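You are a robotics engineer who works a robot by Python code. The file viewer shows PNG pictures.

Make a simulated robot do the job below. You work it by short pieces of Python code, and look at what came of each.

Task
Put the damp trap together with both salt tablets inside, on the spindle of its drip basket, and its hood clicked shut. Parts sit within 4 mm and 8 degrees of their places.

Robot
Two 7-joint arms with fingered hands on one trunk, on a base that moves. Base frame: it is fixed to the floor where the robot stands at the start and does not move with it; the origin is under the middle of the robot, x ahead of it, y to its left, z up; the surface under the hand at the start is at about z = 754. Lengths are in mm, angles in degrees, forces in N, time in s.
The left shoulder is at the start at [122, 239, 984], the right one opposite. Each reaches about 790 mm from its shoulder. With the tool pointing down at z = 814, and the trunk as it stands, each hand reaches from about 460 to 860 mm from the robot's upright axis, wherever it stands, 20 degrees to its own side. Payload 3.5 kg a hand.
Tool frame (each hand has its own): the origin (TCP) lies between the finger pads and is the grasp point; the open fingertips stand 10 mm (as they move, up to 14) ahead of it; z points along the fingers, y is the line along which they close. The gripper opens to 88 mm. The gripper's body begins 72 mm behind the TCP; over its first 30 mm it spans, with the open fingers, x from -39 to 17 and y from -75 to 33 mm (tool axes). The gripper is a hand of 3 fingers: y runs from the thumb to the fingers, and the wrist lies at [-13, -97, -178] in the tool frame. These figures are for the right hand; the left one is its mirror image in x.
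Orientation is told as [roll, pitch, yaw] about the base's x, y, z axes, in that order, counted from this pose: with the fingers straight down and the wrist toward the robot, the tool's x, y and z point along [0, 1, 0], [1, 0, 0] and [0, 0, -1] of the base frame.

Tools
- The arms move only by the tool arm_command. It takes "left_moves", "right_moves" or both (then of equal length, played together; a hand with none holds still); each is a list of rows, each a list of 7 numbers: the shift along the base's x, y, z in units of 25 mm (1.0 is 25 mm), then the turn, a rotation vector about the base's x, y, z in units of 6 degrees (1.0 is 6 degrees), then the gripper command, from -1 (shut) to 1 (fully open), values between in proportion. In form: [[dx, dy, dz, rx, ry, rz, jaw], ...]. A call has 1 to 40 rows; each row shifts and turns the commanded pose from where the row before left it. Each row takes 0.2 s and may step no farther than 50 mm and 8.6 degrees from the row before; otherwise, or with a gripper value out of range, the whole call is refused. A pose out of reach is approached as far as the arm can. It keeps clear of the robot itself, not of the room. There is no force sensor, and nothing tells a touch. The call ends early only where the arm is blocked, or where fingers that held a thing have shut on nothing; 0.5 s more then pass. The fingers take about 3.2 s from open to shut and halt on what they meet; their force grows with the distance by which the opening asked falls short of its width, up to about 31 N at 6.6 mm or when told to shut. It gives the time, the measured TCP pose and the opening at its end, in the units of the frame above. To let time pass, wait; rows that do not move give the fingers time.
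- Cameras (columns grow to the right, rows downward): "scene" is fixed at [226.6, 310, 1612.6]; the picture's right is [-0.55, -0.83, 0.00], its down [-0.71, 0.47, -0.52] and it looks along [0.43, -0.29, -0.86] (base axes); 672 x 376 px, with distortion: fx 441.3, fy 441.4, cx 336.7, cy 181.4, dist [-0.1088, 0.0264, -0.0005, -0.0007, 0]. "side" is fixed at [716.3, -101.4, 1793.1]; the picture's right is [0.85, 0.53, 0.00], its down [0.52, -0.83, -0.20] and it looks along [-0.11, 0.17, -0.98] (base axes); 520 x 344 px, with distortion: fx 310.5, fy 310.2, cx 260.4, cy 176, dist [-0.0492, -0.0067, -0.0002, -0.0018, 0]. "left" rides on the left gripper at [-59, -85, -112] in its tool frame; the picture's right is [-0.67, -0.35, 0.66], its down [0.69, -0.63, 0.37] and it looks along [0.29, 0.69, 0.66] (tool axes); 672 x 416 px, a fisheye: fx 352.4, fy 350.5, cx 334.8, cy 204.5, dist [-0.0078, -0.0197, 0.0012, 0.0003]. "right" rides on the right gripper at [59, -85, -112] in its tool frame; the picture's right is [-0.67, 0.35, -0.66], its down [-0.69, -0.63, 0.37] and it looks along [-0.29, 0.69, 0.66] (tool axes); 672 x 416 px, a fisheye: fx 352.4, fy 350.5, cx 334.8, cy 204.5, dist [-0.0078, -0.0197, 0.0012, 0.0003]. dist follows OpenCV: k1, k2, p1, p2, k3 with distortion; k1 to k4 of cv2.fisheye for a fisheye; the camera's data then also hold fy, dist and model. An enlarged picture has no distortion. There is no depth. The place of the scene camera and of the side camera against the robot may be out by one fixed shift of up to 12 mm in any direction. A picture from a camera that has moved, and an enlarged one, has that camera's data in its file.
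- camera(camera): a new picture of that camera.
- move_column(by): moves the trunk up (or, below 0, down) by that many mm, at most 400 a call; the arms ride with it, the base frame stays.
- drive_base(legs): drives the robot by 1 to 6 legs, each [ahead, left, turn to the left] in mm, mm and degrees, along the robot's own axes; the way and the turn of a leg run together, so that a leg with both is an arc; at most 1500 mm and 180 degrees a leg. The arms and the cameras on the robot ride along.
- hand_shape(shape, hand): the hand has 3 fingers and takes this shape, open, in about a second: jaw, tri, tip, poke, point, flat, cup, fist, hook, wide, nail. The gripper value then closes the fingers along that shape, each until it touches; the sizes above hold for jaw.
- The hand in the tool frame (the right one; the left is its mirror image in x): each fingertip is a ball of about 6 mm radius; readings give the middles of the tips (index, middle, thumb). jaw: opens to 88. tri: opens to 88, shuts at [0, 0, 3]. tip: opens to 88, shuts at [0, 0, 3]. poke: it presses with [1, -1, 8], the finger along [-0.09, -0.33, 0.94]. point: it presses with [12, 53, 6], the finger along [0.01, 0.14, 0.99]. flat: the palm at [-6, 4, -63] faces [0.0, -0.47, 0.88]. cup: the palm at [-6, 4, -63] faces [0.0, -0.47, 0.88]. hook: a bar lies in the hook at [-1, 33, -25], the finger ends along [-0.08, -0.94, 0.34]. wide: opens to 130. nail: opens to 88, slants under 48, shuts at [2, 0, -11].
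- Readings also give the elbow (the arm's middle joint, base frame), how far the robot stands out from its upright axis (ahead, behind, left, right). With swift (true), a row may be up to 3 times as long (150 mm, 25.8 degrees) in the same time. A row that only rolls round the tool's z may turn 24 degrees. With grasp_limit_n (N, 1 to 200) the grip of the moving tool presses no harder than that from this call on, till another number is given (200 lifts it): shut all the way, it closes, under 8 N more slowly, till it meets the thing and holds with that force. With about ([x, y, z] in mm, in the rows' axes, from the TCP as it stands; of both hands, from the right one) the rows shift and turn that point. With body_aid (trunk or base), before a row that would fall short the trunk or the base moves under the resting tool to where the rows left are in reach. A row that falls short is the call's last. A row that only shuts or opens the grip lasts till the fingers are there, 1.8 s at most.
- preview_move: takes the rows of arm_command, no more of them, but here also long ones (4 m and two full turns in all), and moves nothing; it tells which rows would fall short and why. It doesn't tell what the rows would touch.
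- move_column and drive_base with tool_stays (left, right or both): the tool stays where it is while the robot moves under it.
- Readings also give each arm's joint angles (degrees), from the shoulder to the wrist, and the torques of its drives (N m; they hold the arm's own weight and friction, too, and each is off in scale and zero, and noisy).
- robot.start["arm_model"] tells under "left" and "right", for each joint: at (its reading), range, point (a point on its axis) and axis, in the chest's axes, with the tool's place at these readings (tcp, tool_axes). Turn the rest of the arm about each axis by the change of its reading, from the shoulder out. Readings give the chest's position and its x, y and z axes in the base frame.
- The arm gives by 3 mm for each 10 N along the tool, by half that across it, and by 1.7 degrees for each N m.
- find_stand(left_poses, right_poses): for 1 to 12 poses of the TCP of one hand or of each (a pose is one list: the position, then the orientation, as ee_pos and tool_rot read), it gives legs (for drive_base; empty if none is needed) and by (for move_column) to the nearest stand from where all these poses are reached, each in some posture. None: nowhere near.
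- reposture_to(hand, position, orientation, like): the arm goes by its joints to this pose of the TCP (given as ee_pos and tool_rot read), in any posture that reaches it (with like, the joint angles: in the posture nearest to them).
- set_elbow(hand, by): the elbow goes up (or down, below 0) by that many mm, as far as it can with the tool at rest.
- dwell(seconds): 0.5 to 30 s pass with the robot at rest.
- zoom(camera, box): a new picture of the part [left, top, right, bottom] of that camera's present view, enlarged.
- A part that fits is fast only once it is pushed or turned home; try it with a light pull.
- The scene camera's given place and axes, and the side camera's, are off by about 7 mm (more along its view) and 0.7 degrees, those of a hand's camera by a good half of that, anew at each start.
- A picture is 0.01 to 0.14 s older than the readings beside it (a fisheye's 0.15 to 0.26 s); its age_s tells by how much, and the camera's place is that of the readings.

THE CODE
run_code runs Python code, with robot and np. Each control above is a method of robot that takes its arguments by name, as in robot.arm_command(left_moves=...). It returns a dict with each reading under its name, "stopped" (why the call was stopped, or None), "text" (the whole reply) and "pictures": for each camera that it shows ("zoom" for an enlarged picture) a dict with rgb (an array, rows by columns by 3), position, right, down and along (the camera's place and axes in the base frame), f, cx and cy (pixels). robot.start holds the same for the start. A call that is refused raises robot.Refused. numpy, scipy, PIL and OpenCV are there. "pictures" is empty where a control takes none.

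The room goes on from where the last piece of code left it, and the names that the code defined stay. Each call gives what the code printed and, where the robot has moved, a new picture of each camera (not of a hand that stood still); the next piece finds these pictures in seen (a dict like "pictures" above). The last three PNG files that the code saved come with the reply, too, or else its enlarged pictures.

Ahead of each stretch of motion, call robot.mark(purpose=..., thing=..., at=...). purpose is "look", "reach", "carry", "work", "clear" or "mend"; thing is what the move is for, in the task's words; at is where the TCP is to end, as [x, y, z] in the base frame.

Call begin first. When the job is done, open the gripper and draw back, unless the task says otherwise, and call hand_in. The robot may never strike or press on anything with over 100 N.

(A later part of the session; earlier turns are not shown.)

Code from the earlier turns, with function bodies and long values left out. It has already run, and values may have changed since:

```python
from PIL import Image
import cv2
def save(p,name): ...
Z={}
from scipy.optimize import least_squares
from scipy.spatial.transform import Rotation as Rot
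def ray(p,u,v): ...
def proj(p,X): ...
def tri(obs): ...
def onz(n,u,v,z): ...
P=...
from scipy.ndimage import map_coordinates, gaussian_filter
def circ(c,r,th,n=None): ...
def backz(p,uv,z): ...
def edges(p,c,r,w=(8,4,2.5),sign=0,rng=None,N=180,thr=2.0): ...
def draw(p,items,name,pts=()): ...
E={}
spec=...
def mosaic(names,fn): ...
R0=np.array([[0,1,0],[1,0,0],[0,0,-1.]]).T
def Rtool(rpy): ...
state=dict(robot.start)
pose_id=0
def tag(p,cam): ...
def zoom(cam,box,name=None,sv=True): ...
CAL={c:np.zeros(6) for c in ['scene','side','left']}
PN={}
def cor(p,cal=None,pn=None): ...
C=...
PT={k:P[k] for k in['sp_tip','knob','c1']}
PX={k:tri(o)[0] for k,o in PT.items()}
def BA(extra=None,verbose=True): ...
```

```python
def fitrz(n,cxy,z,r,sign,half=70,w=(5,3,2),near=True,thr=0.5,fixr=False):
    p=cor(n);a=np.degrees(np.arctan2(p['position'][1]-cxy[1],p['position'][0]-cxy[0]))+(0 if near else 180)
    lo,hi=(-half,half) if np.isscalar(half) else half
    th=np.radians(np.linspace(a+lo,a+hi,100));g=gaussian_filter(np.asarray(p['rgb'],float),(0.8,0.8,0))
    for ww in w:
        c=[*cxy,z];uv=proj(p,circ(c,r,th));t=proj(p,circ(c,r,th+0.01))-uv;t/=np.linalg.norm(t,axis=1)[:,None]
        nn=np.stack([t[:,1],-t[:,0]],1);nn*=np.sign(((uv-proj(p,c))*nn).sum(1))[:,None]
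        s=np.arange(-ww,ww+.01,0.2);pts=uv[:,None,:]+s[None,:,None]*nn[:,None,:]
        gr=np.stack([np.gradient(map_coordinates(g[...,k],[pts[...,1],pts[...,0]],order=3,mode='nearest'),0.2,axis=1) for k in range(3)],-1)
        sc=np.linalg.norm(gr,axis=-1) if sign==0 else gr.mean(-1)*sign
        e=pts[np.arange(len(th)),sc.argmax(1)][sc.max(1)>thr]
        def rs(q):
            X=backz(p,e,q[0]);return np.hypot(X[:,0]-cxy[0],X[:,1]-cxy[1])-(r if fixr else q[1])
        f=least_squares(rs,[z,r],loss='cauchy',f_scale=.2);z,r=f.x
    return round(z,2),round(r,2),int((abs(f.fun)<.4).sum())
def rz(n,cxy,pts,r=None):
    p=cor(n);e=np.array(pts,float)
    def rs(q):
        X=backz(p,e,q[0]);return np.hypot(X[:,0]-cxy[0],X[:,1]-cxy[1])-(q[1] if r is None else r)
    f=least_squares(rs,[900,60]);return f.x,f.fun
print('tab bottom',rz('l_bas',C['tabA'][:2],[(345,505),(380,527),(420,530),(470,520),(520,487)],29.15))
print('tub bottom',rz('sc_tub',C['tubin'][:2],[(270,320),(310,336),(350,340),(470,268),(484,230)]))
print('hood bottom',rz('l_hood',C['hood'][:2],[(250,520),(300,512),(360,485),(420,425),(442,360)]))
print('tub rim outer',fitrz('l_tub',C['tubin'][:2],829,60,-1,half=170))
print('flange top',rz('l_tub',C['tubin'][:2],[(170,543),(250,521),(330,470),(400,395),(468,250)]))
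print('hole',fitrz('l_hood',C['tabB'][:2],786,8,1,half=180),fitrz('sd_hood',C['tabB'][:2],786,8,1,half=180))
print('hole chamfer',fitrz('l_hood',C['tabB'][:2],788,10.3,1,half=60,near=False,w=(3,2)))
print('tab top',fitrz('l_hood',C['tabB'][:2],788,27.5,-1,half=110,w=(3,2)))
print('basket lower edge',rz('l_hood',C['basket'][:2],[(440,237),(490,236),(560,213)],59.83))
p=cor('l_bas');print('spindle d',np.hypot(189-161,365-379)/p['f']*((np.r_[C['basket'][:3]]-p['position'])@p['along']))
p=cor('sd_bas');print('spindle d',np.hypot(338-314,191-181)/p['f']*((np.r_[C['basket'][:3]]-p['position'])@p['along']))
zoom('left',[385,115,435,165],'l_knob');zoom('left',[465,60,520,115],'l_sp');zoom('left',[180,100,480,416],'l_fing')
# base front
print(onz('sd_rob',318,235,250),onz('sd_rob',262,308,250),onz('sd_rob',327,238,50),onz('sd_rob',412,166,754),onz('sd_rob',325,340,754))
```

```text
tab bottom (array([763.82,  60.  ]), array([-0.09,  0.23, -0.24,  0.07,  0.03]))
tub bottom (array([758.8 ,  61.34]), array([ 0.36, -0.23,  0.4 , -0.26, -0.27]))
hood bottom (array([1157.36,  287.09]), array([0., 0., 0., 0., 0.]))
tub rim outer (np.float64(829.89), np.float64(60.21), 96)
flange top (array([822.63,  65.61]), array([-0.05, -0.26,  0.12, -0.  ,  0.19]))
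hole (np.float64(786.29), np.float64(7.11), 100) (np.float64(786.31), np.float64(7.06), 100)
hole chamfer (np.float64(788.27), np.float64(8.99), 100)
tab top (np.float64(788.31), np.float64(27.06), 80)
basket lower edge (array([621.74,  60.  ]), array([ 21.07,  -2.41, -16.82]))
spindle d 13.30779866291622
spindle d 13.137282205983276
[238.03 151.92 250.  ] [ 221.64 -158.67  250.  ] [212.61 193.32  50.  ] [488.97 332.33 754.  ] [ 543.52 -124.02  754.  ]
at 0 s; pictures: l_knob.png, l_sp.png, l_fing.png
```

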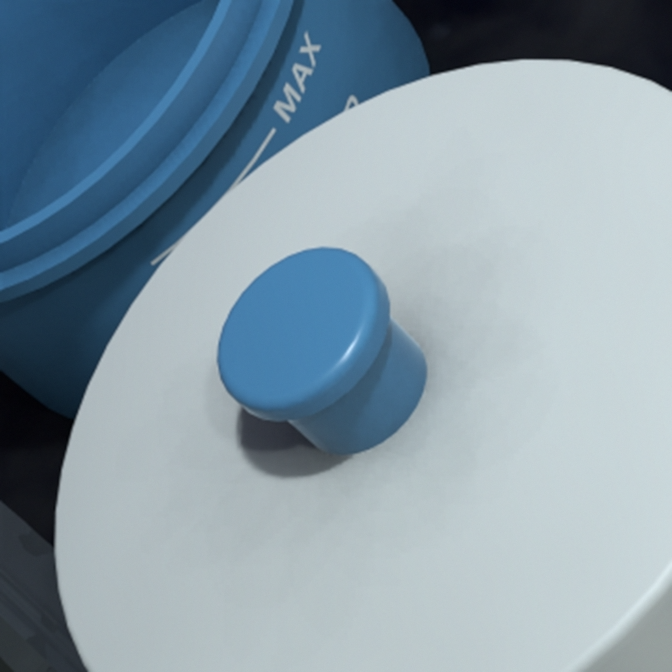

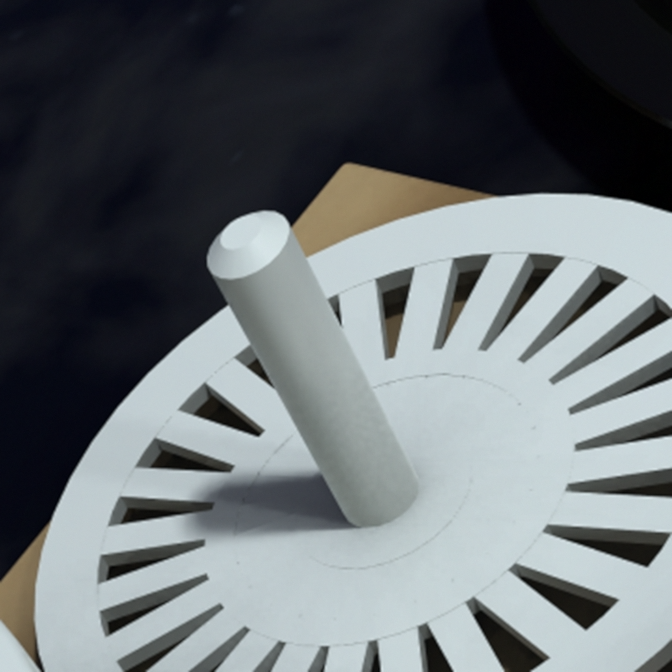

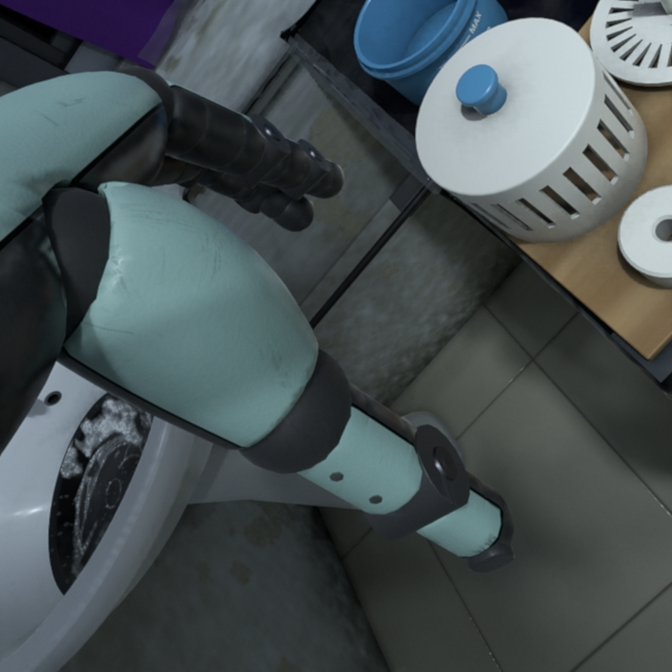

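```python
p=cor('l_fing');tips=np.array(state['left_fingertips'])@p['Rt'].T+p['tcp']
print(proj(p,tips),proj(Z['l_fing'],tips), 6*p['f']/((tips-p['position'])@p['along']))
def longrows(way,start,rot):
    rows=[];p0=np.array(start,float);r0=Rot.from_euler('xyz',rot,degrees=True)
    for w in way:
        p1=np.array(w[:3],float);r1=Rot.from_euler('xyz',w[3:6],degrees=True)
        rows.append([*((p1-p0)/25),*((r1*r0.inv()).as_rotvec(degrees=True)/6),1.0]);p0,r0=p1,r1
    return [[float(v) for v in r] for r in rows]
way=[[672,149,920],[672,149,825],[672,149,930],[835,276,930],[835,276,880],[835,276,940],[572,130,920],[572,130,778],[572,130,930],[835,276,930],[835,276,845],[835,276,940],[545,262,930],[545,262,778],[545,262,930],[835,276,930],[653,279,930],[653,279,865],[653,279,1020],[835,276,1025],[835,276,910]]
for d in (100,130,160,190):
    for yaw in (0,-20):
        w=[[x-d,y,z,0,0,yaw] for x,y,z in way]
        try: print(d,yaw,robot.preview_move(left_moves=longrows(w,state['left_ee_pos'],state['left_tool_rot']))['text'])
        except robot.Refused as e: print(e)
```

```text
[[320.2  182.8 ]
 [291.13 211.62]
 [463.57 516.62]] [[318.68 182.45]
 [289.71 211.24]
 [460.98 516.38]] [20.2  19.61 32.03]
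100 0 left hand would fall short: row 14, 15 (row 14: joint 4 at its end (1 is at the shoulder); short by 104.0 mm and 0.0 degrees; another posture of the arm reaches the last pose; with body_aid the robot looks for a place from which the rows are in reach)
left fingertips at the last pose, as now bent (base frame): [[783.0, 271.0, 909.0], [784.0, 285.0, 908.0], [684.0, 276.0, 910.0]]
100 -20 every row is in reach
left fingertips at the last pose, as now bent (base frame): [[778.0, 255.0, 909.0], [784.0, 267.0, 908.0], [687.0, 293.0, 910.0]]
130 0 left hand would fall short: row 8, 9, 13, 14, 15, 16, 20, 21 (row 8: joint 4, 6 at its end (1 is at the shoulder); short by 97.0 mm and 0.0 degrees; another posture of the arm reaches the last pose; with body_aid the robot looks for a place from which the rows are in reach)
left fingertips at the last pose, as now bent (base frame): [[753.0, 271.0, 909.0], [754.0, 285.0, 908.0], [654.0, 276.0, 910.0]]
130 -20 left hand would fall short: row 16, 20, 21 (row 16: joint 2 at its end (1 is at the shoulder); short by 16.0 mm and 0.0 degrees; another posture of the arm reaches the last pose; with body_aid the robot looks for a place from which the rows are in reach)
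left fingertips at the last pose, as now bent (base frame): [[748.0, 255.0, 909.0], [754.0, 267.0, 908.0], [657.0, 293.0, 910.0]]
160 0 left hand would fall short: row 8, 13, 14, 15, 20 (row 8: joint 1, 2, 4 at its end (1 is at the shoulder); short by 20.0 mm and 0.0 degrees; another posture of the arm reaches the last pose; with body_aid the robot looks for a place from which the rows are in reach)
left fingertips at the last pose, as now bent (base frame): [[723.0, 271.0, 909.0], [724.0, 285.0, 908.0], [624.0, 276.0, 910.0]]
160 -20 left hand would fall short: row 14, 15, 20 (row 14: joint 4 at its end (1 is at the shoulder); short by 142.0 mm and 0.0 degrees; another posture of the arm reaches the last pose; with body_aid the robot looks for a place from which the rows are in reach)
left fingertips at the last pose, as now bent (base frame): [[718.0, 255.0, 909.0], [724.0, 267.0, 908.0], [627.0, 293.0, 910.0]]
190 0 left hand would fall short: row 8, 9, 13, 14, 15 (row 8: joint 4 at its end (1 is at the shoulder); short by 143.0 mm and 0.0 degrees; another posture of the arm reaches the last pose; with body_aid the robot looks for a place from which the rows are in reach)
left fingertips at the last pose, as now bent (base frame): [[693.0, 271.0, 909.0], [694.0, 285.0, 908.0], [594.0, 276.0, 910.0]]
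190 -20 left hand would fall short: row 7, 8, 9, 13, 14, 15 (row 7: joint 4 at its end (1 is at the shoulder); short by 10.0 mm and 0.0 degrees; another posture of the arm reaches the last pose; with body_aid the robot looks for a place from which the rows are in reach)
left fingertips at the last pose, as now bent (base frame): [[688.0, 255.0, 909.0], [694.0, 267.0, 908.0], [597.0, 293.0, 910.0]]
at 0 s; pictures: scene, side
```

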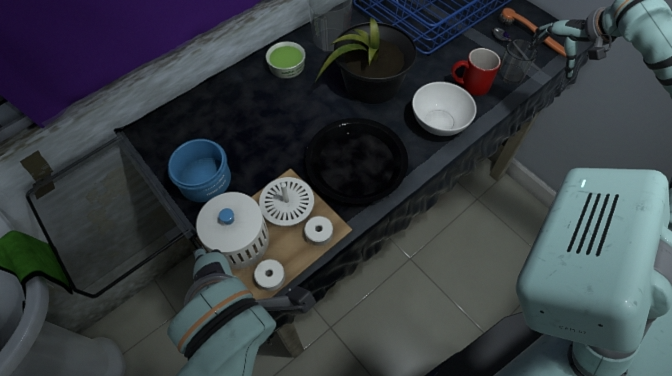

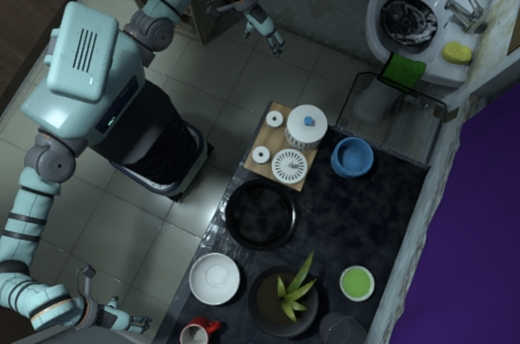

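```python
AM=robot.start['arm_model']['left']
def fk(q):
    R=np.eye(3);t=np.zeros(3);pts=[];ax=[]
    for i in range(7):
        a=np.array(AM['axis'][i]);p=np.array(AM['point'][i])
        pts.append(R@p+t);ax.append(R@a)
        Ri=Rot.from_rotvec(a*np.radians(q[i]-AM['at'][i])).as_matrix()
        t=R@(p-Ri@p)+t;R=R@Ri
    return R@np.array(AM['tcp'])+t,R@np.array(AM['tool_axes']).T,np.array(pts),np.array(ax)
q=np.array(AM['at'])
for e in (2,30,50,90,130,144):
    q[3]=e;_,_,pts,_=fk(q);print(e,np.linalg.norm(pts[5]-pts[1]))
W=np.array(way,float)
for yaw in (0,-20):
  wr=W+Rtool([0,0,yaw])@np.array([13,-97,-178])
  for S in ([222,239,984],[222,239,1084],[252,239,1084],[222,239,1134],[252,239,1134],[252,239,1184]):
    d=np.linalg.norm(wr-S,axis=1);print(yaw,S,d.min().round(),d.max().round())
# things under the right hand
Z['sc_r']=zoom('scene',[300,0,620,150],'sc_r');zoom('right',[150,0,500,300],'r0');zoom('side',[90,230,390,344],'sd_r')
```

```text
2 588.0340246804269
30 582.039489876433
50 556.4993292299336
90 456.0285111306729
130 300.6691487295491
144 236.67695566733283
0 [222, 239, 984] 231.0 563.0
0 [222, 239, 1084] 230.0 532.0
0 [252, 239, 1084] 201.0 503.0
0 [222, 239, 1134] 230.0 530.0
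0 [252, 239, 1134] 201.0 501.0
0 [252, 239, 1184] 213.0 514.0
-20 [222, 239, 984] 248.0 576.0
-20 [222, 239, 1084] 247.0 546.0
-20 [252, 239, 1084] 219.0 517.0
-20 [222, 239, 1134] 247.0 544.0
-20 [252, 239, 1134] 219.0 515.0
-20 [252, 239, 1184] 230.0 528.0
at 0 s; pictures: sc_r.png, r0.png, sd_r.png
```

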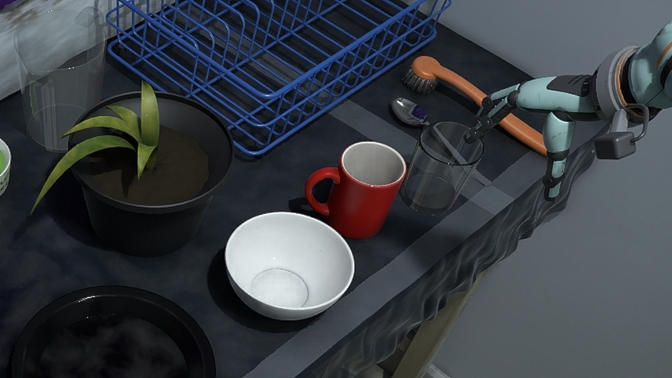

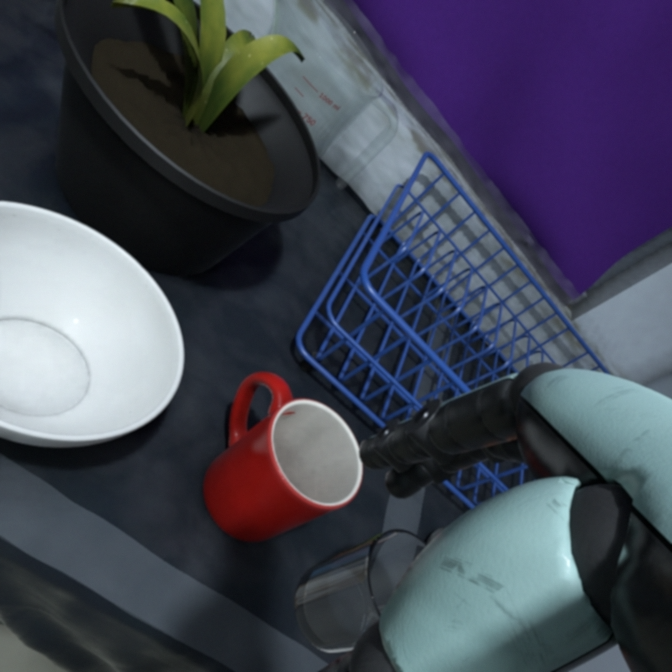

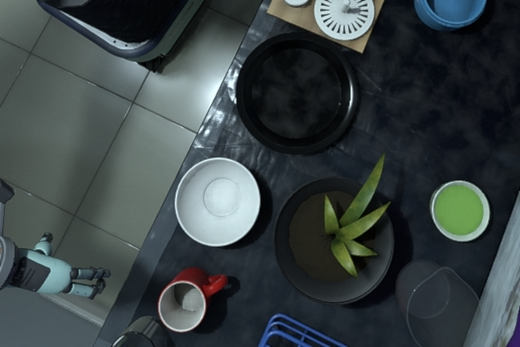

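```python
def plan(yT,yK,yA,yB,yH):
    return [[672,149,920,yK],[672,149,825,yK],[672,149,930,yK],[835,276,930,yT],[835,276,880,yT],[835,276,940,yT],[572,130,880,yA],[572,130,775,yA],[572,130,860,yA],[835,276,930,yT],[835,276,845,yT],[835,276,940,yT],[545,262,920,yB],[545,262,775,yB],[545,262,920,yB],[835,276,930,yT],[653,279,930,yH],[653,279,865,yH],[653,279,1020,yH],[835,276,1025,yT],[835,276,910,yT]]
for ys in [(-20,-20,-45,-70,-20),(-30,-30,-55,-70,-30),(-10,-20,-45,-65,-20)]:
  for d,l in ((80,0),(100,0),(120,0),(140,0),(160,0),(120,60),(150,60),(150,120)):
        w=[[x-d,y-l,z,0,0,yaw] for x,y,z,yaw in plan(*ys)]
        try: print(ys,d,l,robot.preview_move(left_moves=longrows(w,state['left_ee_pos'],state['left_tool_rot']))['text'].split('\n')[0][:150])
        except robot.Refused as e: print(e)
```

```text
(-20, -20, -45, -70, -20) 80 0 every row is in reach
(-20, -20, -45, -70, -20) 100 0 every row is in reach
(-20, -20, -45, -70, -20) 120 0 every row is in reach
(-20, -20, -45, -70, -20) 140 0 every row is in reach
(-20, -20, -45, -70, -20) 160 0 left hand would fall short: row 20 (row 20: joint 2 at its end (1 is at the shoulder); short by 6.0 mm and 0.0 degrees; another posture of the arm rea
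(-20, -20, -45, -70, -20) 120 60 every row is in reach
(-20, -20, -45, -70, -20) 150 60 every row is in reach
(-20, -20, -45, -70, -20) 150 120 every row is in reach
(-30, -30, -55, -70, -30) 80 0 every row is in reach
(-30, -30, -55, -70, -30) 100 0 every row is in reach
(-30, -30, -55, -70, -30) 120 0 every row is in reach
(-30, -30, -55, -70, -30) 140 0 every row is in reach
(-30, -30, -55, -70, -30) 160 0 every row is in reach
(-30, -30, -55, -70, -30) 120 60 every row is in reach
(-30, -30, -55, -70, -30) 150 60 every row is in reach
(-30, -30, -55, -70, -30) 150 120 every row is in reach
(-10, -20, -45, -65, -20) 80 0 every row is in reach
(-10, -20, -45, -65, -20) 100 0 every row is in reach
(-10, -20, -45, -65, -20) 120 0 every row is in reach
(-10, -20, -45, -65, -20) 140 0 every row is in reach
(-10, -20, -45, -65, -20) 160 0 left hand would fall short: row 20 (row 20: joint 2 at its end (1 is at the shoulder); short by 4.0 mm and 0.0 degrees; another posture of the arm rea
(-10, -20, -45, -65, -20) 120 60 every row is in reach
(-10, -20, -45, -65, -20) 150 60 every row is in reach
(-10, -20, -45, -65, -20) 150 120 every row is in reach
at 0 s; pictures: scene, side
```

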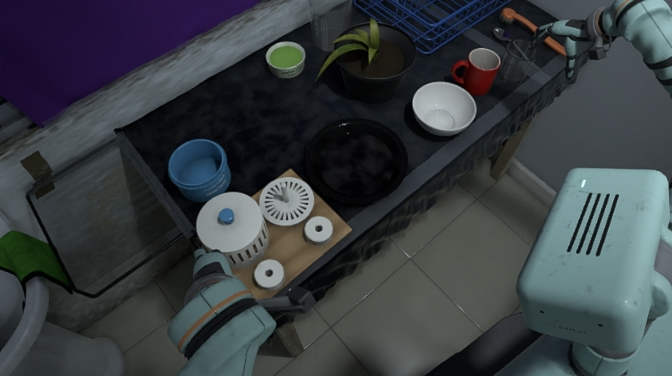

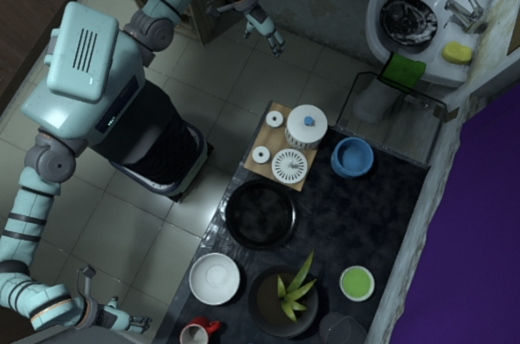

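```python
LOG=[]
def upd(r):
    global pose_id
    state.update({k:v for k,v in r.items() if k!='pictures'});pose_id+=1;LOG.append(dict(state))
    print('t',r.get('time_s'),'stopped',r['stopped'],'pos',state['left_ee_pos'],'rot',state['left_tool_rot'],'w',state['left_width'])
    print(' tips',state['left_fingertips'],'q',state['left_joint angles'],'tq',state['left_joint torques'],'chest',state['chest position'])
    return r
robot.mark(purpose='reach',thing='drip basket',at=[572,333,1047])
r=upd(robot.drive_base(legs=[[120,0,0]]));print(r['text'])
```

```text
t 1.9 stopped None pos [571.6, 332.6, 1046.0] rot [0.1, -0.1, 0.0] w 87.5
 tips [[-4.7, 48.3, 2.2], [8.9, 49.9, 3.0], [0.7, -49.9, 1.0]] q [32.8, 106.5, 30.8, 118.6, 135.7, -110.2, 78.9] tq [3.77, 8.99, 3.21, -4.1, -0.12, 0.15, 0.08] chest [195.0, -0.1, 996.4]
time_s: 1.9
left_ee_pos: [571.6, 332.6, 1046.0]
left_tool_rot: [0.1, -0.1, 0.0]
left_width: 87.5
left_shape: jaw
left_fingertips: [[-4.7, 48.3, 2.2], [8.9, 49.9, 3.0], [0.7, -49.9, 1.0]]
left_joint angles: [32.8, 106.5, 30.8, 118.6, 135.7, -110.2, 78.9]
left_joint torques: [3.77, 8.99, 3.21, -4.1, -0.12, 0.15, 0.08]
left_elbow: [291.4, 520.4, 1083.4]
right_ee_pos: [663.5, -417.4, 990.9]
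right_tool_rot: [0.1, -0.1, -0.1]
right_width: 87.6
right_shape: jaw
right_fingertips: [[5.0, 49.1, 1.7], [-9.4, 49.7, 2.4], [0.5, -49.9, 1.8]]
right_joint angles: [51.5, 89.0, 6.3, 102.4, 117.6, -111.6, 61.1]
right_joint torques: [7.08, 10.34, 4.69, -0.46, -0.18, 0.16, 0.03]
right_elbow: [348.5, -523.5, 1000.4]
trunk travel left (down, up): [-90.0, 365.0]
robot x, y, heading: [119.4, 0.8, -0.1]
stands out: [609.0, 243.0, 591.0, 590.0]
chest position: [195.0, -0.1, 996.4]
chest axes: [[0.9388, -0.0015, -0.3443], [0.0016, 1.0, 0.0001], [0.3443, -0.0007, 0.9388]]
at 2 s; pictures: scene, right, left, side
```

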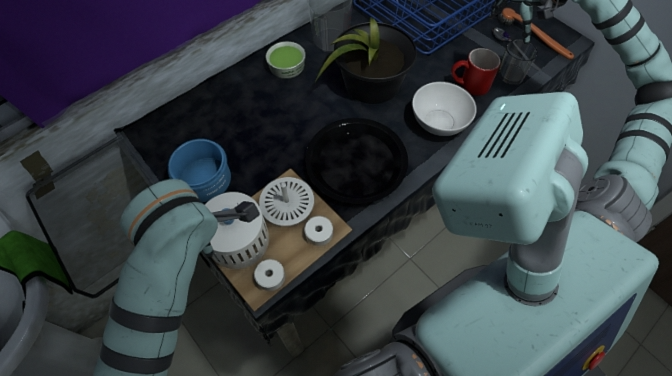

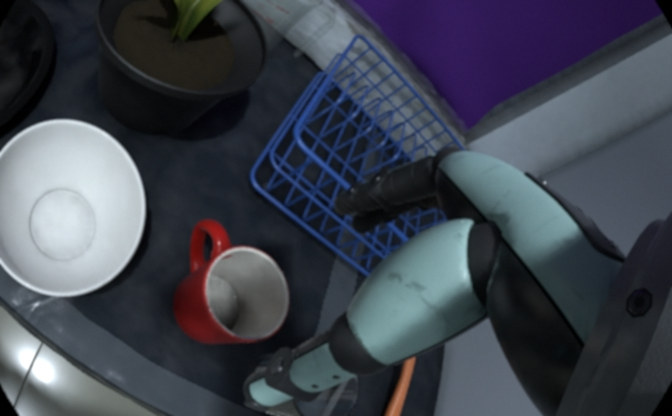

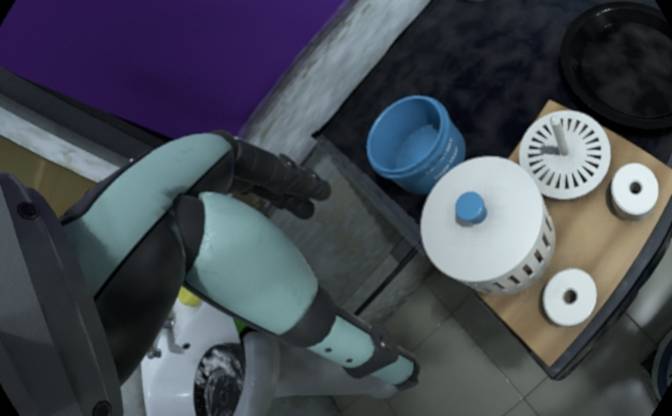

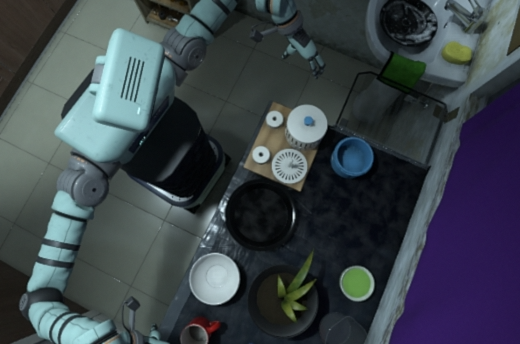

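```python
def rawproj(p,X):
    X=np.atleast_2d(X)-p['position'];Y=np.stack([X@p['right'],X@p['down'],X@p['along']],1)
    K=np.array([[p['f'],0,p['cx']],[0,p['fy'],p['cy']],[0,0,1.]])
    if p['model']=='fisheye': uv,_=cv2.fisheye.projectPoints(Y[None].copy(),np.zeros(3),np.zeros(3),K,np.array(p['dist'],float))
    else: uv,_=cv2.projectPoints(Y.copy(),np.zeros(3),np.zeros(3),K,np.array(p['dist'],float))
    return uv.reshape(-1,2)
def zoomat(cam,X,name,m=8,sv=False):
    p=cor(tag(dict(robot.camera(camera=cam)['pictures'][cam]),cam));H,W=p['rgb'].shape[:2]
    uv=rawproj(p,X);lo=np.maximum(uv.min(0)-m,0);hi=np.minimum(uv.max(0)+m,[W,H])
    if (hi-lo).min()<10: return None
    return zoom(cam,[*lo,*hi],name,sv)
TH=np.linspace(0,2*np.pi,24)
SG={'basket':-1,'tabA':-1,'tabB':-1,'tubin':1,'hood':-1}
def observe(keys,cam='left',w=(10,5,3,2),add=True):
    names=[]
    for k in keys:
        n=f'{cam}{pose_id}_{k}'
        if zoomat(cam,circ(C[k][:3],C[k][3]*1.1,TH),n) is None: print(k,'not in view');continue
        c,r,e=edges(cor(n),C[k][:3],C[k][3],sign=SG.get(k,-1),w=w,thr=1.5)
        print(k,'seen at',c,round(r,2),len(e),'diff',c[:2]-C[k][:2],round(r-C[k][3],2))
        if add and len(e)>40: E[k,n]=e
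        names.append(n)
    ims=[cv2.resize(draw(n,[],'/tmp/t.jpg',[e for (k,m),e in E.items() if m==n]),None,fx=.35,fy=.35,interpolation=cv2.INTER_AREA) for n in names]
    Image.fromarray(np.hstack(ims)).save('obs.png')
observe(['basket','tabA','tabB','tubin','hood'],w=(18,8,4,2))
_BA=BA
BA()
```

```text
basket seen at [673.87 147.78 774.35] 60.08 158 diff [ 1.01 -1.67] 0.25
tabA seen at [573.1  127.88 786.21] 29.25 180 diff [ 0.44 -1.69] 0.09
tabB seen at [545.15 260.72 786.22] 29.2 180 diff [ 0.22 -1.26] 0.04
tubin seen at [836.77 275.04 828.84] 56.53 166 diff [ 1.68 -1.14] 0.39
hood seen at [653.14 278.42 853.98] 64.33 172 diff [ 0.41 -0.99] 0.29
basket sc_bas rms 0.09; basket sd_bas rms 0.09; basket l_bas rms 0.13; tabA sc_bas rms 0.06; tabA sd_bas rms 0.07; tabA l_bas rms 0.06; tabB sc_hood rms 0.06; tabB sd_hood rms 0.09; tabB l_hood rms 0.06; tubin sc_tub rms 0.15; tubin sd_tub rms 0.11; tubin l_tub rms 0.16; hood sc_hood rms 0.20; hood sd_hood rms 0.17; hood l_hood rms 0.18; basket left1_basket rms 0.09; tabA left1_tabA rms 0.03; tabB left1_tabB rms 0.04; tubin left1_tubin rms 0.10; hood left1_hood rms 0.14; 
cost 26.837619335088817
scene [ 1.11 -5.83  0.05  0.43 -0.14  0.27] +- [2.45 2.65 2.92 0.09 0.09 0.2 ]
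side [-1.94  1.09 -6.55 -0.32 -0.1  -0.13] +- [3.28 3.42 3.58 0.14 0.13 0.2 ]
left [ 0.46  0.11 -0.66 -0.01 -0.05  0.18] +- [2.19 2.07 2.26 0.11 0.1  0.2 ]
basket [670.85 149.27 777.44  59.46] +- [2.45 2.4  3.14 0.28]
tabA [571.19 129.64 789.24  28.98] +- [2.27 2.32 3.09 0.14]
tabB [543.79 261.33 789.25  28.97] +- [2.21 2.26 3.09 0.14]
tubin [832.29 275.01 831.52  55.81] +- [2.87 2.61 2.99 0.27]
hood [651.01 278.55 856.49  63.67] +- [2.38 2.34 2.91 0.32]
sp_tip [670.33 149.06 845.32] +- [2.58 2.45 3.18]
knob [651.15 278.36 881.36] +- [2.52 2.39 3.05]
c1 [540.32  66.79 764.94] +- [2.39 2.48 3.61]
at 2 s; pictures: none, as the robot has not moved
```

```python
JAW=1.0
def jaw_of(w): return float(np.clip(w/44-1,-1,1))
CMD={'p':np.array(state['left_ee_pos'],float),'r':Rot.from_euler('xyz',state['left_tool_rot'],degrees=True)}
def make_rows(pts,rpy=None,width=None,v=36,acc=10,rad=30,rot_span=(0,1),jaw_span=(0,1),vend=None,vstart=None):
    pts=[CMD['p']]+[np.array(p,float) for p in pts];dense=[pts[0]]
    for i in range(1,len(pts)-1):
        a,b,c=pts[i-1:i+2];la,lc=np.linalg.norm(a-b),np.linalg.norm(c-b)
        rr=rad[i-1] if not np.isscalar(rad) else rad
        A=b+(a-b)/la*min(rr,la*(.5 if i>1 else .9));Cc=b+(c-b)/lc*min(rr,lc*(.5 if i<len(pts)-2 else .9))
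        for t in np.linspace(0,1,15): dense.append((1-t)**2*A+2*t*(1-t)*b+t*t*Cc)
    dense.append(pts[-1]);dense=np.array(dense);s=np.r_[0,np.cumsum(np.linalg.norm(np.diff(dense,axis=0),axis=1))];L=s[-1]
    ss=np.linspace(0,L,600);mid=(ss[1:]+ss[:-1])/2
    vel=np.minimum(v,np.minimum(np.sqrt(2*(vstart or acc)*mid),np.sqrt(2*(vend or acc)*(L-mid))))
    T=np.r_[0,np.cumsum(np.diff(ss)/vel)]
    r1=CMD['r'] if rpy is None else (rpy if isinstance(rpy,Rot) else Rot.from_euler('xyz',rpy,degrees=True))
    rv=(r1*CMD['r'].inv()).as_rotvec(degrees=True)
    n=int(max(np.ceil(T[-1]),np.ceil(1.5*np.linalg.norm(rv)/7.5/(rot_span[1]-rot_span[0])),1))
    u=np.linspace(0,1,n+1);sk=np.interp(u*T[-1],T,ss)
    Pk=np.stack([np.interp(sk,s,dense[:,j]) for j in range(3)],1)
    f=np.clip((u-rot_span[0])/(rot_span[1]-rot_span[0]),0,1);f=f*f*(3-2*f)
    j1=JAW if width is None else jaw_of(width);g=np.clip((u-jaw_span[0])/(jaw_span[1]-jaw_span[0]),0,1)
    rows=[[*map(float,(Pk[i+1]-Pk[i])/25),*map(float,rv*(f[i+1]-f[i])/6),float(JAW+(j1-JAW)*g[i+1])] for i in range(n)]
    return rows,pts[-1],r1,j1,Pk
def go(pts,rpy=None,width=None,kw={},**k):
    global JAW
    rows,p,r1,j1,Pk=make_rows(pts,rpy,width,**k)
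    pv=robot.preview_move(left_moves=rows)['text']
    if not pv.startswith('every row'): print('NOT MOVED',pv);return None
    r=robot.arm_command(left_moves=rows,**kw);CMD['p']=p;CMD['r']=r1;JAW=j1
    upd(r);print(' rows',len(rows),'err',np.array(state['left_ee_pos'])-p);return r
def grip(width,n=1,**kw):
    global JAW
    JAW=jaw_of(width);return upd(robot.arm_command(left_moves=[[0,0,0,0,0,0,JAW]]*n,**kw))
robot.mark(purpose='reach',thing='drip basket',at=[670.6,148,872])
go([[668,150,935],[670,148,872]],[0,0,-20],width=42,rad=50)
```

```text
t 5.2 stopped None pos [667.8, 146.5, 875.0] rot [0.0, 0.2, -19.9] w 42.5
 tips [[-4.6, 27.1, 3.2], [9.2, 27.1, 2.8], [-0.1, -27.0, 2.2]] q [-33.7, 144.4, 58.5, 114.7, 96.9, -48.3, 71.2] tq [8.03, 0.61, 4.04, -4.62, 0.07, 0.17, 0.08] chest [196.4, -0.3, 996.1]
 rows 12 err [-2.2 -1.5  3. ]
at 5 s; pictures: scene, left, side
```

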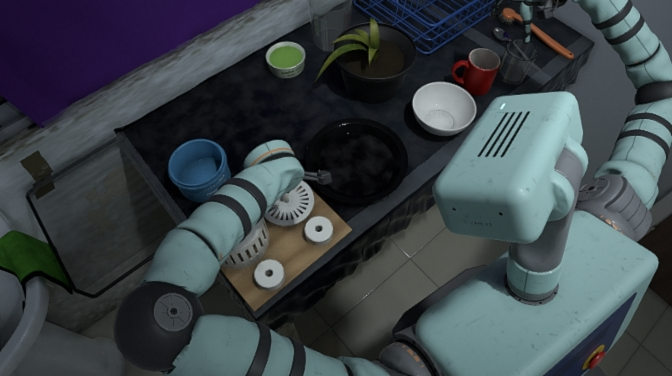

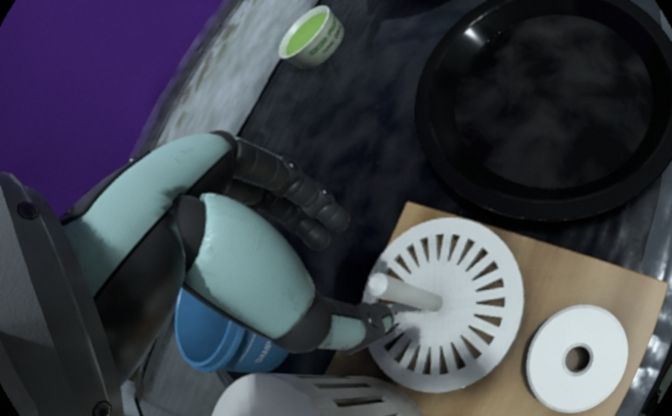

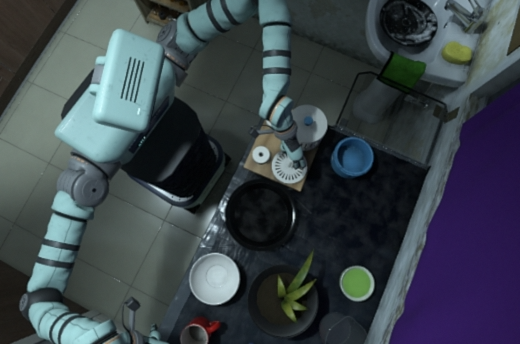

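```python
p0=robot.start['pictures']['left'];Rt0=Rtool(robot.start['left_tool_rot'])
def camaxes(p): return np.stack([p['right'],p['down'],p['along']],1)
print(Rt0.T@(p0['position']-np.array(robot.start['left_ee_pos'])));print((Rt0.T@camaxes(p0)).T.round(4).tolist())
r=robot.camera(camera='left');print(r['text'],r.keys());p=r['pictures']['left'];Rt=Rtool(state['left_tool_rot'])
print(Rt.T@(p['position']-np.array(state['left_ee_pos'])));print((Rt.T@camaxes(p)).T.round(4).tolist())
print(state['left_elbow'])
observe(['basket','tabA','tubin'],w=(18,8,4,2))
zoomat('left',[PX['sp_tip'],C['basket'][:3],state['left_ee_pos']],'l2_sp',m=40,sv=True)
BA()
```

```text
[ -58.35  -85.91 -110.75]
[[-0.6691, -0.3497, 0.6557], [0.6864, -0.6288, 0.365], [0.2847, 0.6943, 0.6609]]
taken dict_keys(['stopped', 'text', 'taken', 'pictures'])
[ -57.36  -84.81 -111.9 ]
[[-0.671, -0.3484, 0.6545], [0.684, -0.6313, 0.3653], [0.2859, 0.6929, 0.6619]]
[412.9, 405.8, 1158.4]
basket seen at [671.61 150.73 777.44] 59.55 161 diff [0.76 1.46] 0.08
tabA seen at [571.81 130.88 789.24] 29.07 180 diff [0.62 1.24] 0.09
tubin seen at [833.34 277.16 831.52] 55.48 93 diff [1.04 2.15] -0.33
basket sc_bas rms 0.09; basket sd_bas rms 0.09; basket l_bas rms 0.14; tabA sc_bas rms 0.06; tabA sd_bas rms 0.07; tabA l_bas rms 0.06; tabB sc_hood rms 0.06; tabB sd_hood rms 0.09; tabB l_hood rms 0.06; tubin sc_tub rms 0.16; tubin sd_tub rms 0.11; tubin l_tub rms 0.13; hood sc_hood rms 0.21; hood sd_hood rms 0.18; hood l_hood rms 0.20; basket left1_basket rms 0.09; tabA left1_tabA rms 0.03; tabB left1_tabB rms 0.04; tubin left1_tubin rms 0.11; hood left1_hood rms 0.14; basket left2_basket rms 0.10; tabA left2_tabA rms 0.04; tubin left2_tubin rms 0.14; 
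cost 32.76956348316562
scene [ 2.25 -7.97 -0.65  0.47 -0.17  0.41] +- [1.99 2.2  2.64 0.09 0.09 0.16]
side [-1.39  0.96 -7.61 -0.3  -0.16 -0.  ] +- [2.81 2.78 2.95 0.13 0.12 0.16]
left [-0.9   1.06 -0.8  -0.1  -0.02  0.06] +- [1.82 1.79 2.29 0.08 0.08 0.16]
basket [671.96 149.05 778.57  59.34] +- [2.03 2.   2.51 0.16]
tabA [572.55 129.19 790.23  28.92] +- [1.86 1.84 2.49 0.08]
tabB [544.9  260.55 790.26  28.92] +- [1.97 1.94 2.5  0.08]
tubin [832.73 274.86 832.76  55.71] +- [2.43 2.39 2.47 0.16]
hood [651.8  277.95 857.53  63.55] +- [2.13 2.1  2.47 0.21]
sp_tip [671.38 148.78 846.32] +- [2.2  2.07 2.76]
knob [651.92 277.75 882.33] +- [2.3  2.16 2.71]
c1 [541.9   66.41 765.92] +- [1.91 1.88 3.06]
at 5 s; pictures: obs.png, l2_sp.png
```

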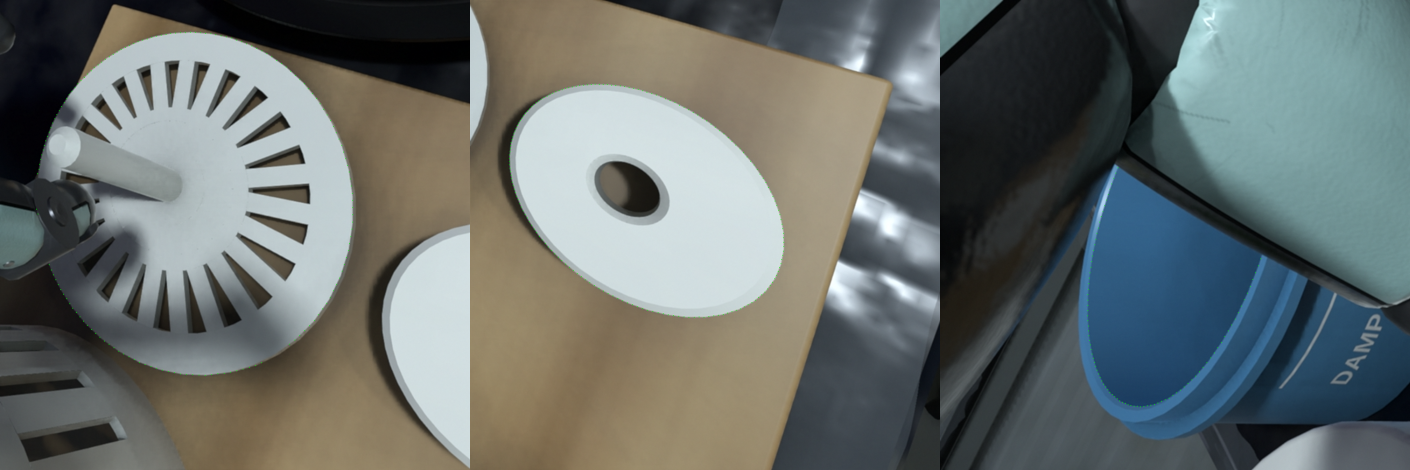

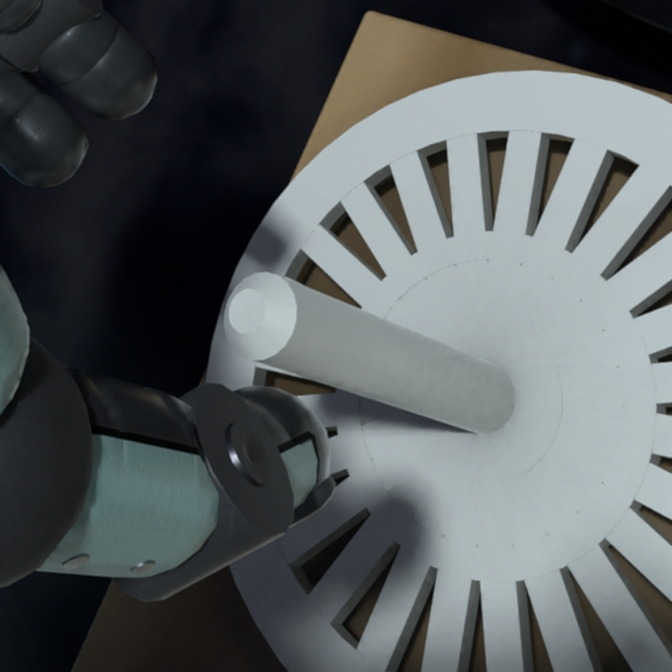

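```python
TC=np.array([-59,-85,-112.]);RC=Rot.from_matrix((Rt0.T@camaxes(p0)+Rt.T@camaxes(p))/2).as_matrix()
def toolpose(raw=False):
    """tool pose from the hand camera's reported place"""
    p=robot.camera(camera='left')['pictures']['left']
    R=Rot.from_matrix(camaxes(p)@RC.T).as_matrix();pos=np.array(p['position'],float)
    if not raw and pose_id in PN: R=Rot.from_rotvec(np.radians(PN[pose_id][3:])).as_matrix()@R;pos=pos+PN[pose_id][:3]
    return pos-R@TC,R
def rpy(R): return Rot.from_matrix(R@R0.T).as_euler('xyz',degrees=True)
t,R=toolpose();print(PN,t,rpy(R),toolpose(True)[0])
tgt=np.r_[C['basket'][:2],832.]-R@[2.2,1,0];d=tgt-t;print(tgt,d)
robot.mark(purpose='reach',thing='drip basket',at=[float(v) for v in tgt])
go([CMD['p']+d*[.5,1,1]+[0,0,1]],v=20,acc=8)
t,R=toolpose();print(t,rpy(R))
observe(['basket','tabA'],w=(18,8,4,2))
zoomat('left',[PX['sp_tip'],C['basket'][:3],state['left_ee_pos']],'l3_sp',m=60,sv=True)
```

```text
{0: array([ 0.06, -0.15,  0.26, -0.08, -0.05,  0.01]), 1: array([ 0.07,  0.28, -0.08,  0.07,  0.14, -0.  ]), 2: array([-0.14, -0.07, -0.13, -0.01, -0.03, -0.01])} [668.35 147.97 874.75] [ -0.03   0.19 -19.83] [668.42 148.08 874.83]
[670.27 147.32 832.  ] [  1.92  -0.65 -42.75]
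t 6.4 stopped None pos [668.7, 146.0, 831.5] rot [-0.1, 0.3, -19.8] w 42.5
 tips [[-4.6, 27.1, 3.2], [9.2, 27.1, 2.8], [-0.1, -27.0, 2.2]] q [-42.3, 145.6, 61.0, 115.3, 85.7, -46.7, 77.8] tq [8.78, -0.47, 4.13, -3.5, -0.07, 0.13, 0.14] chest [196.7, -0.4, 995.9]
 rows 5 err [-2.26 -1.35  1.25]
[668.68 146.52 832.43] [ -0.02   0.23 -19.93]
basket seen at [670.52 147.5  778.57] 58.33 157 diff [-1.44 -1.54] -1.01
tabA seen at [572.78 128.05 790.23] 28.45 180 diff [ 0.23 -1.14] -0.47
at 6 s; pictures: scene, left, side, obs.png, l3_sp.png
```

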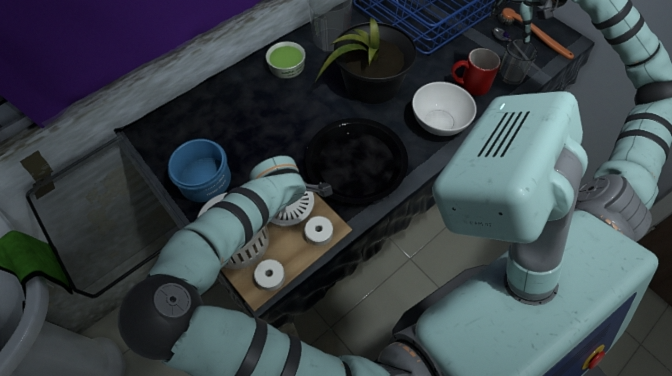

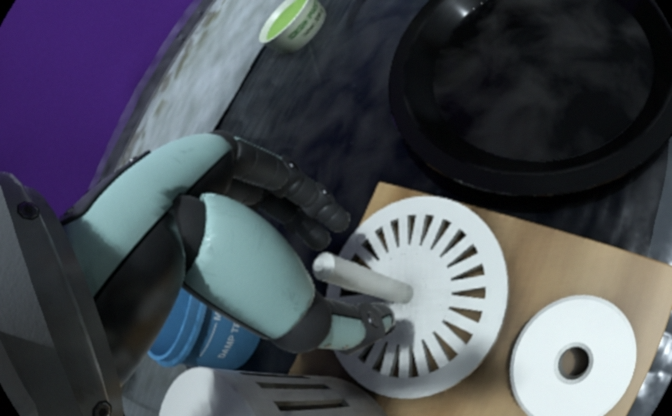

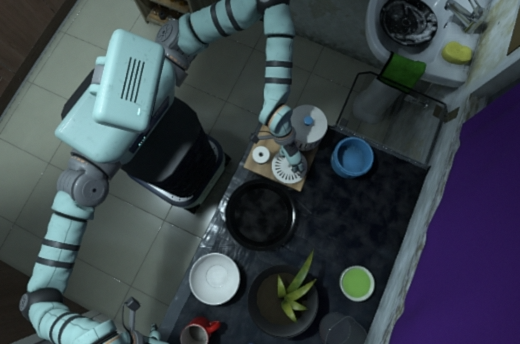

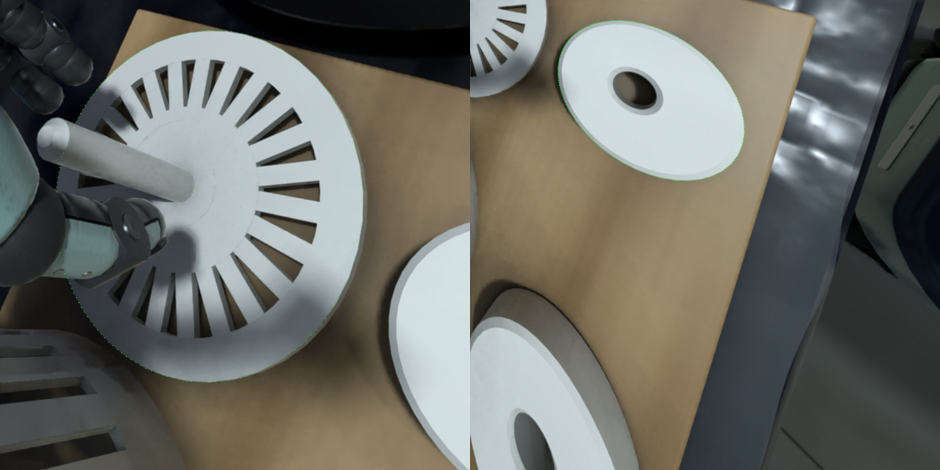

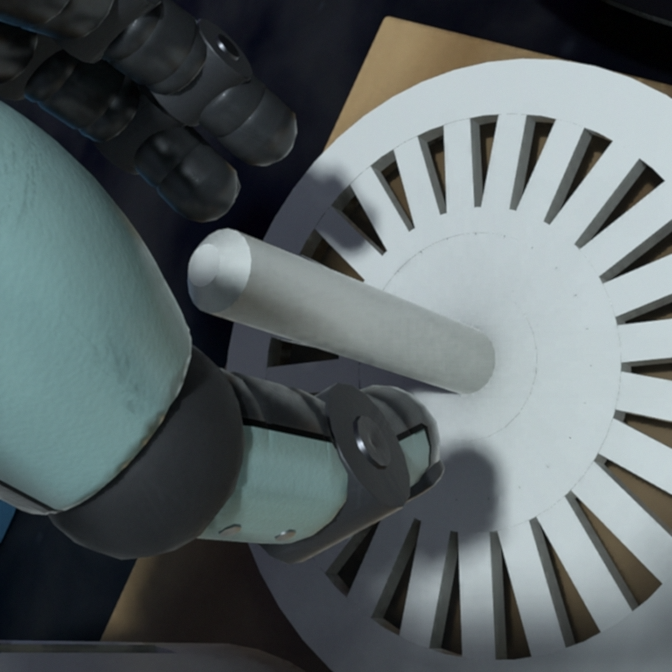

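```python
def BA(extra=None,verbose=1):
    cams=list(CAL);ck=list(C);pk=list(PT)
    pids=sorted({Z[n]['pid'] for k,n in E if Z[n]['cam']=='left'})
    eeoff={Z[n]['pid']:(Z[n]['tcp']+Z[n]['Rt']@TC-Z[n]['position']) for k,n in E if Z[n]['cam']=='left'}
    x0=np.concatenate([CAL[c] for c in cams]+[PN.get(i,np.zeros(6)) for i in pids]+[C[k] for k in ck]+[PX[k] for k in pk])
    def un(x):
        i=0;cal={};pn={};cc={};px={}
        for c in cams: cal[c]=x[i:i+6];i+=6
        for c in pids: pn[c]=x[i:i+6];i+=6
        for c in ck: cc[c]=x[i:i+4];i+=4
        for c in pk: px[c]=x[i:i+3];i+=3
        return cal,pn,cc,px
    def res(x,rep=False):
        cal,pn,cc,px=un(x);r=[];cache={}
        def gp(n):
            if n not in cache: cache[n]=cor(n,cal,pn)
            return cache[n]
        for c in cams: r.append(cal[c]/(np.array([2.3]*3+[.25]*3) if c=='left' else np.array([6.]*3+[.45]*3)))
        for c in pids: r.append((pn[c]-np.r_[eeoff[c]/2,0,0,0])/np.array([.7]*3+[.1]*3))
        for (k,n),e in E.items():
            X=backz(gp(n),e[::4],cc[k][2]);d=np.hypot(X[:,0]-cc[k][0],X[:,1]-cc[k][1])-cc[k][3]
            if rep: print(k,n,'rms %.2f'%np.sqrt((d**2).mean()),end='; ')
            r.append(d/(0.4 if k.startswith('hood') else 0.1)/np.sqrt(len(d)/3))
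        for k in pk:
            for n,u,v in PT[k]: r.append((proj(gp(n),px[k])-[u,v])/2.0)
        r.append([(cc['tabA'][2]-cc['tabB'][2])/.1,(cc['tabA'][3]-cc['tabB'][3])/.05])
        if extra: r.append(extra(cal,pn,cc,px))
        return np.concatenate(r)
    f=least_squares(res,x0,loss='soft_l1',f_scale=2)
    cal,pn,cc,px=un(f.x);CAL.update(cal);PN.update(pn);C.update(cc);PX.update(px)
    sd=un(np.sqrt(np.diag(np.linalg.pinv(f.jac.T@f.jac))))
    if verbose:
        res(f.x,verbose>1);print('cost',f.cost)
        for k in cal:print(k,cal[k],'+-',sd[0][k])
        for k in pids[-4:]:print(k,pn[k],eeoff[k])
        for k in cc:print(k,cc[k],'+-',sd[2][k])
        for k in px:print(k,px[k],'+-',sd[3][k])
PT['sp_tip']=P['sp_tip']+[('l2_sp',247,312),('l3_sp',205,264)]
BA(verbose=2)
t,R=toolpose();print('spindle in tool',R.T@(np.r_[C['basket'][:2],t[2]]-t),R.T@(PX['sp_tip']-t))
def drawtips(n,fn,items=[]):
    p=cor(n);t,R=toolpose();tips=np.array(state['left_fingertips'])@R.T+t
    draw(p,[(x,6,x-p['position']) for x in tips]+items,fn)
drawtips('l3_sp','tips.png')
zoomat('side',[PX['sp_tip'],C['basket'][:3],state['left_ee_pos']],'s3',m=20);drawtips('s3','tips2.png',[(C['basket'][:3],C['basket'][3])])
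```

```text
basket sc_bas rms 0.10; basket sd_bas rms 0.08; basket l_bas rms 0.15; tabA sc_bas rms 0.05; tabA sd_bas rms 0.08; tabA l_bas rms 0.07; tabB sc_hood rms 0.07; tabB sd_hood rms 0.10; tabB l_hood rms 0.06; tubin sc_tub rms 0.15; tubin sd_tub rms 0.13; tubin l_tub rms 0.15; hood sc_hood rms 0.20; hood sd_hood rms 0.17; hood l_hood rms 0.18; basket left1_basket rms 0.10; tabA left1_tabA rms 0.03; tabB left1_tabB rms 0.04; tubin left1_tubin rms 0.11; hood left1_hood rms 0.15; basket left2_basket rms 0.10; tabA left2_tabA rms 0.05; tubin left2_tubin rms 0.16; basket left3_basket rms 0.12; tabA left3_tabA rms 0.04; cost 43.47228663684572
scene [ 0.83 -6.34  1.79  0.49 -0.14  0.37] +- [1.98 2.21 2.53 0.08 0.08 0.16]
side [-0.42  0.45 -4.35 -0.31 -0.15 -0.04] +- [2.81 2.74 2.87 0.13 0.12 0.16]
left [ 0.69  0.43 -0.33 -0.08 -0.01  0.08] +- [1.82 1.74 2.09 0.07 0.07 0.16]
0 [-0.09 -0.26  0.66 -0.05 -0.02  0.  ] [ 0.91 -0.65  1.25]
1 [ 0.44  0.34 -0.06  0.06  0.13 -0.01] [-0.3   0.4   0.25]
2 [-0.07 -1.12 -1.18 -0.03 -0.06 -0.02] [-0.74 -1.48  0.1 ]
3 [-0.22 -0.08  1.44 -0.01 -0.04  0.02] [ 0.26 -0.63 -0.75]
basket [672.61 149.78 775.88  59.69] +- [2.02 1.97 2.55 0.19]
tabA [572.61 129.87 787.65  29.09] +- [1.84 1.82 2.52 0.1 ]
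tabB [544.9  262.02 787.67  29.09] +- [1.91 1.94 2.52 0.1 ]
tubin [834.43 276.23 830.32  56.02] +- [2.46 2.35 2.46 0.19]
hood [652.43 279.44 855.35  63.91] +- [2.1  2.08 2.44 0.24]
sp_tip [672.16 149.78 845.67] +- [2.11 1.97 2.53]
knob [652.56 279.22 880.37] +- [2.26 2.14 2.65]
c1 [541.73  66.74 763.2 ] +- [1.9  1.88 3.09]
spindle in tool [ 4.52  2.71 -0.01] [  4.37   2.25 -11.75]
at 6 s; pictures: tips.png, tips2.png
```

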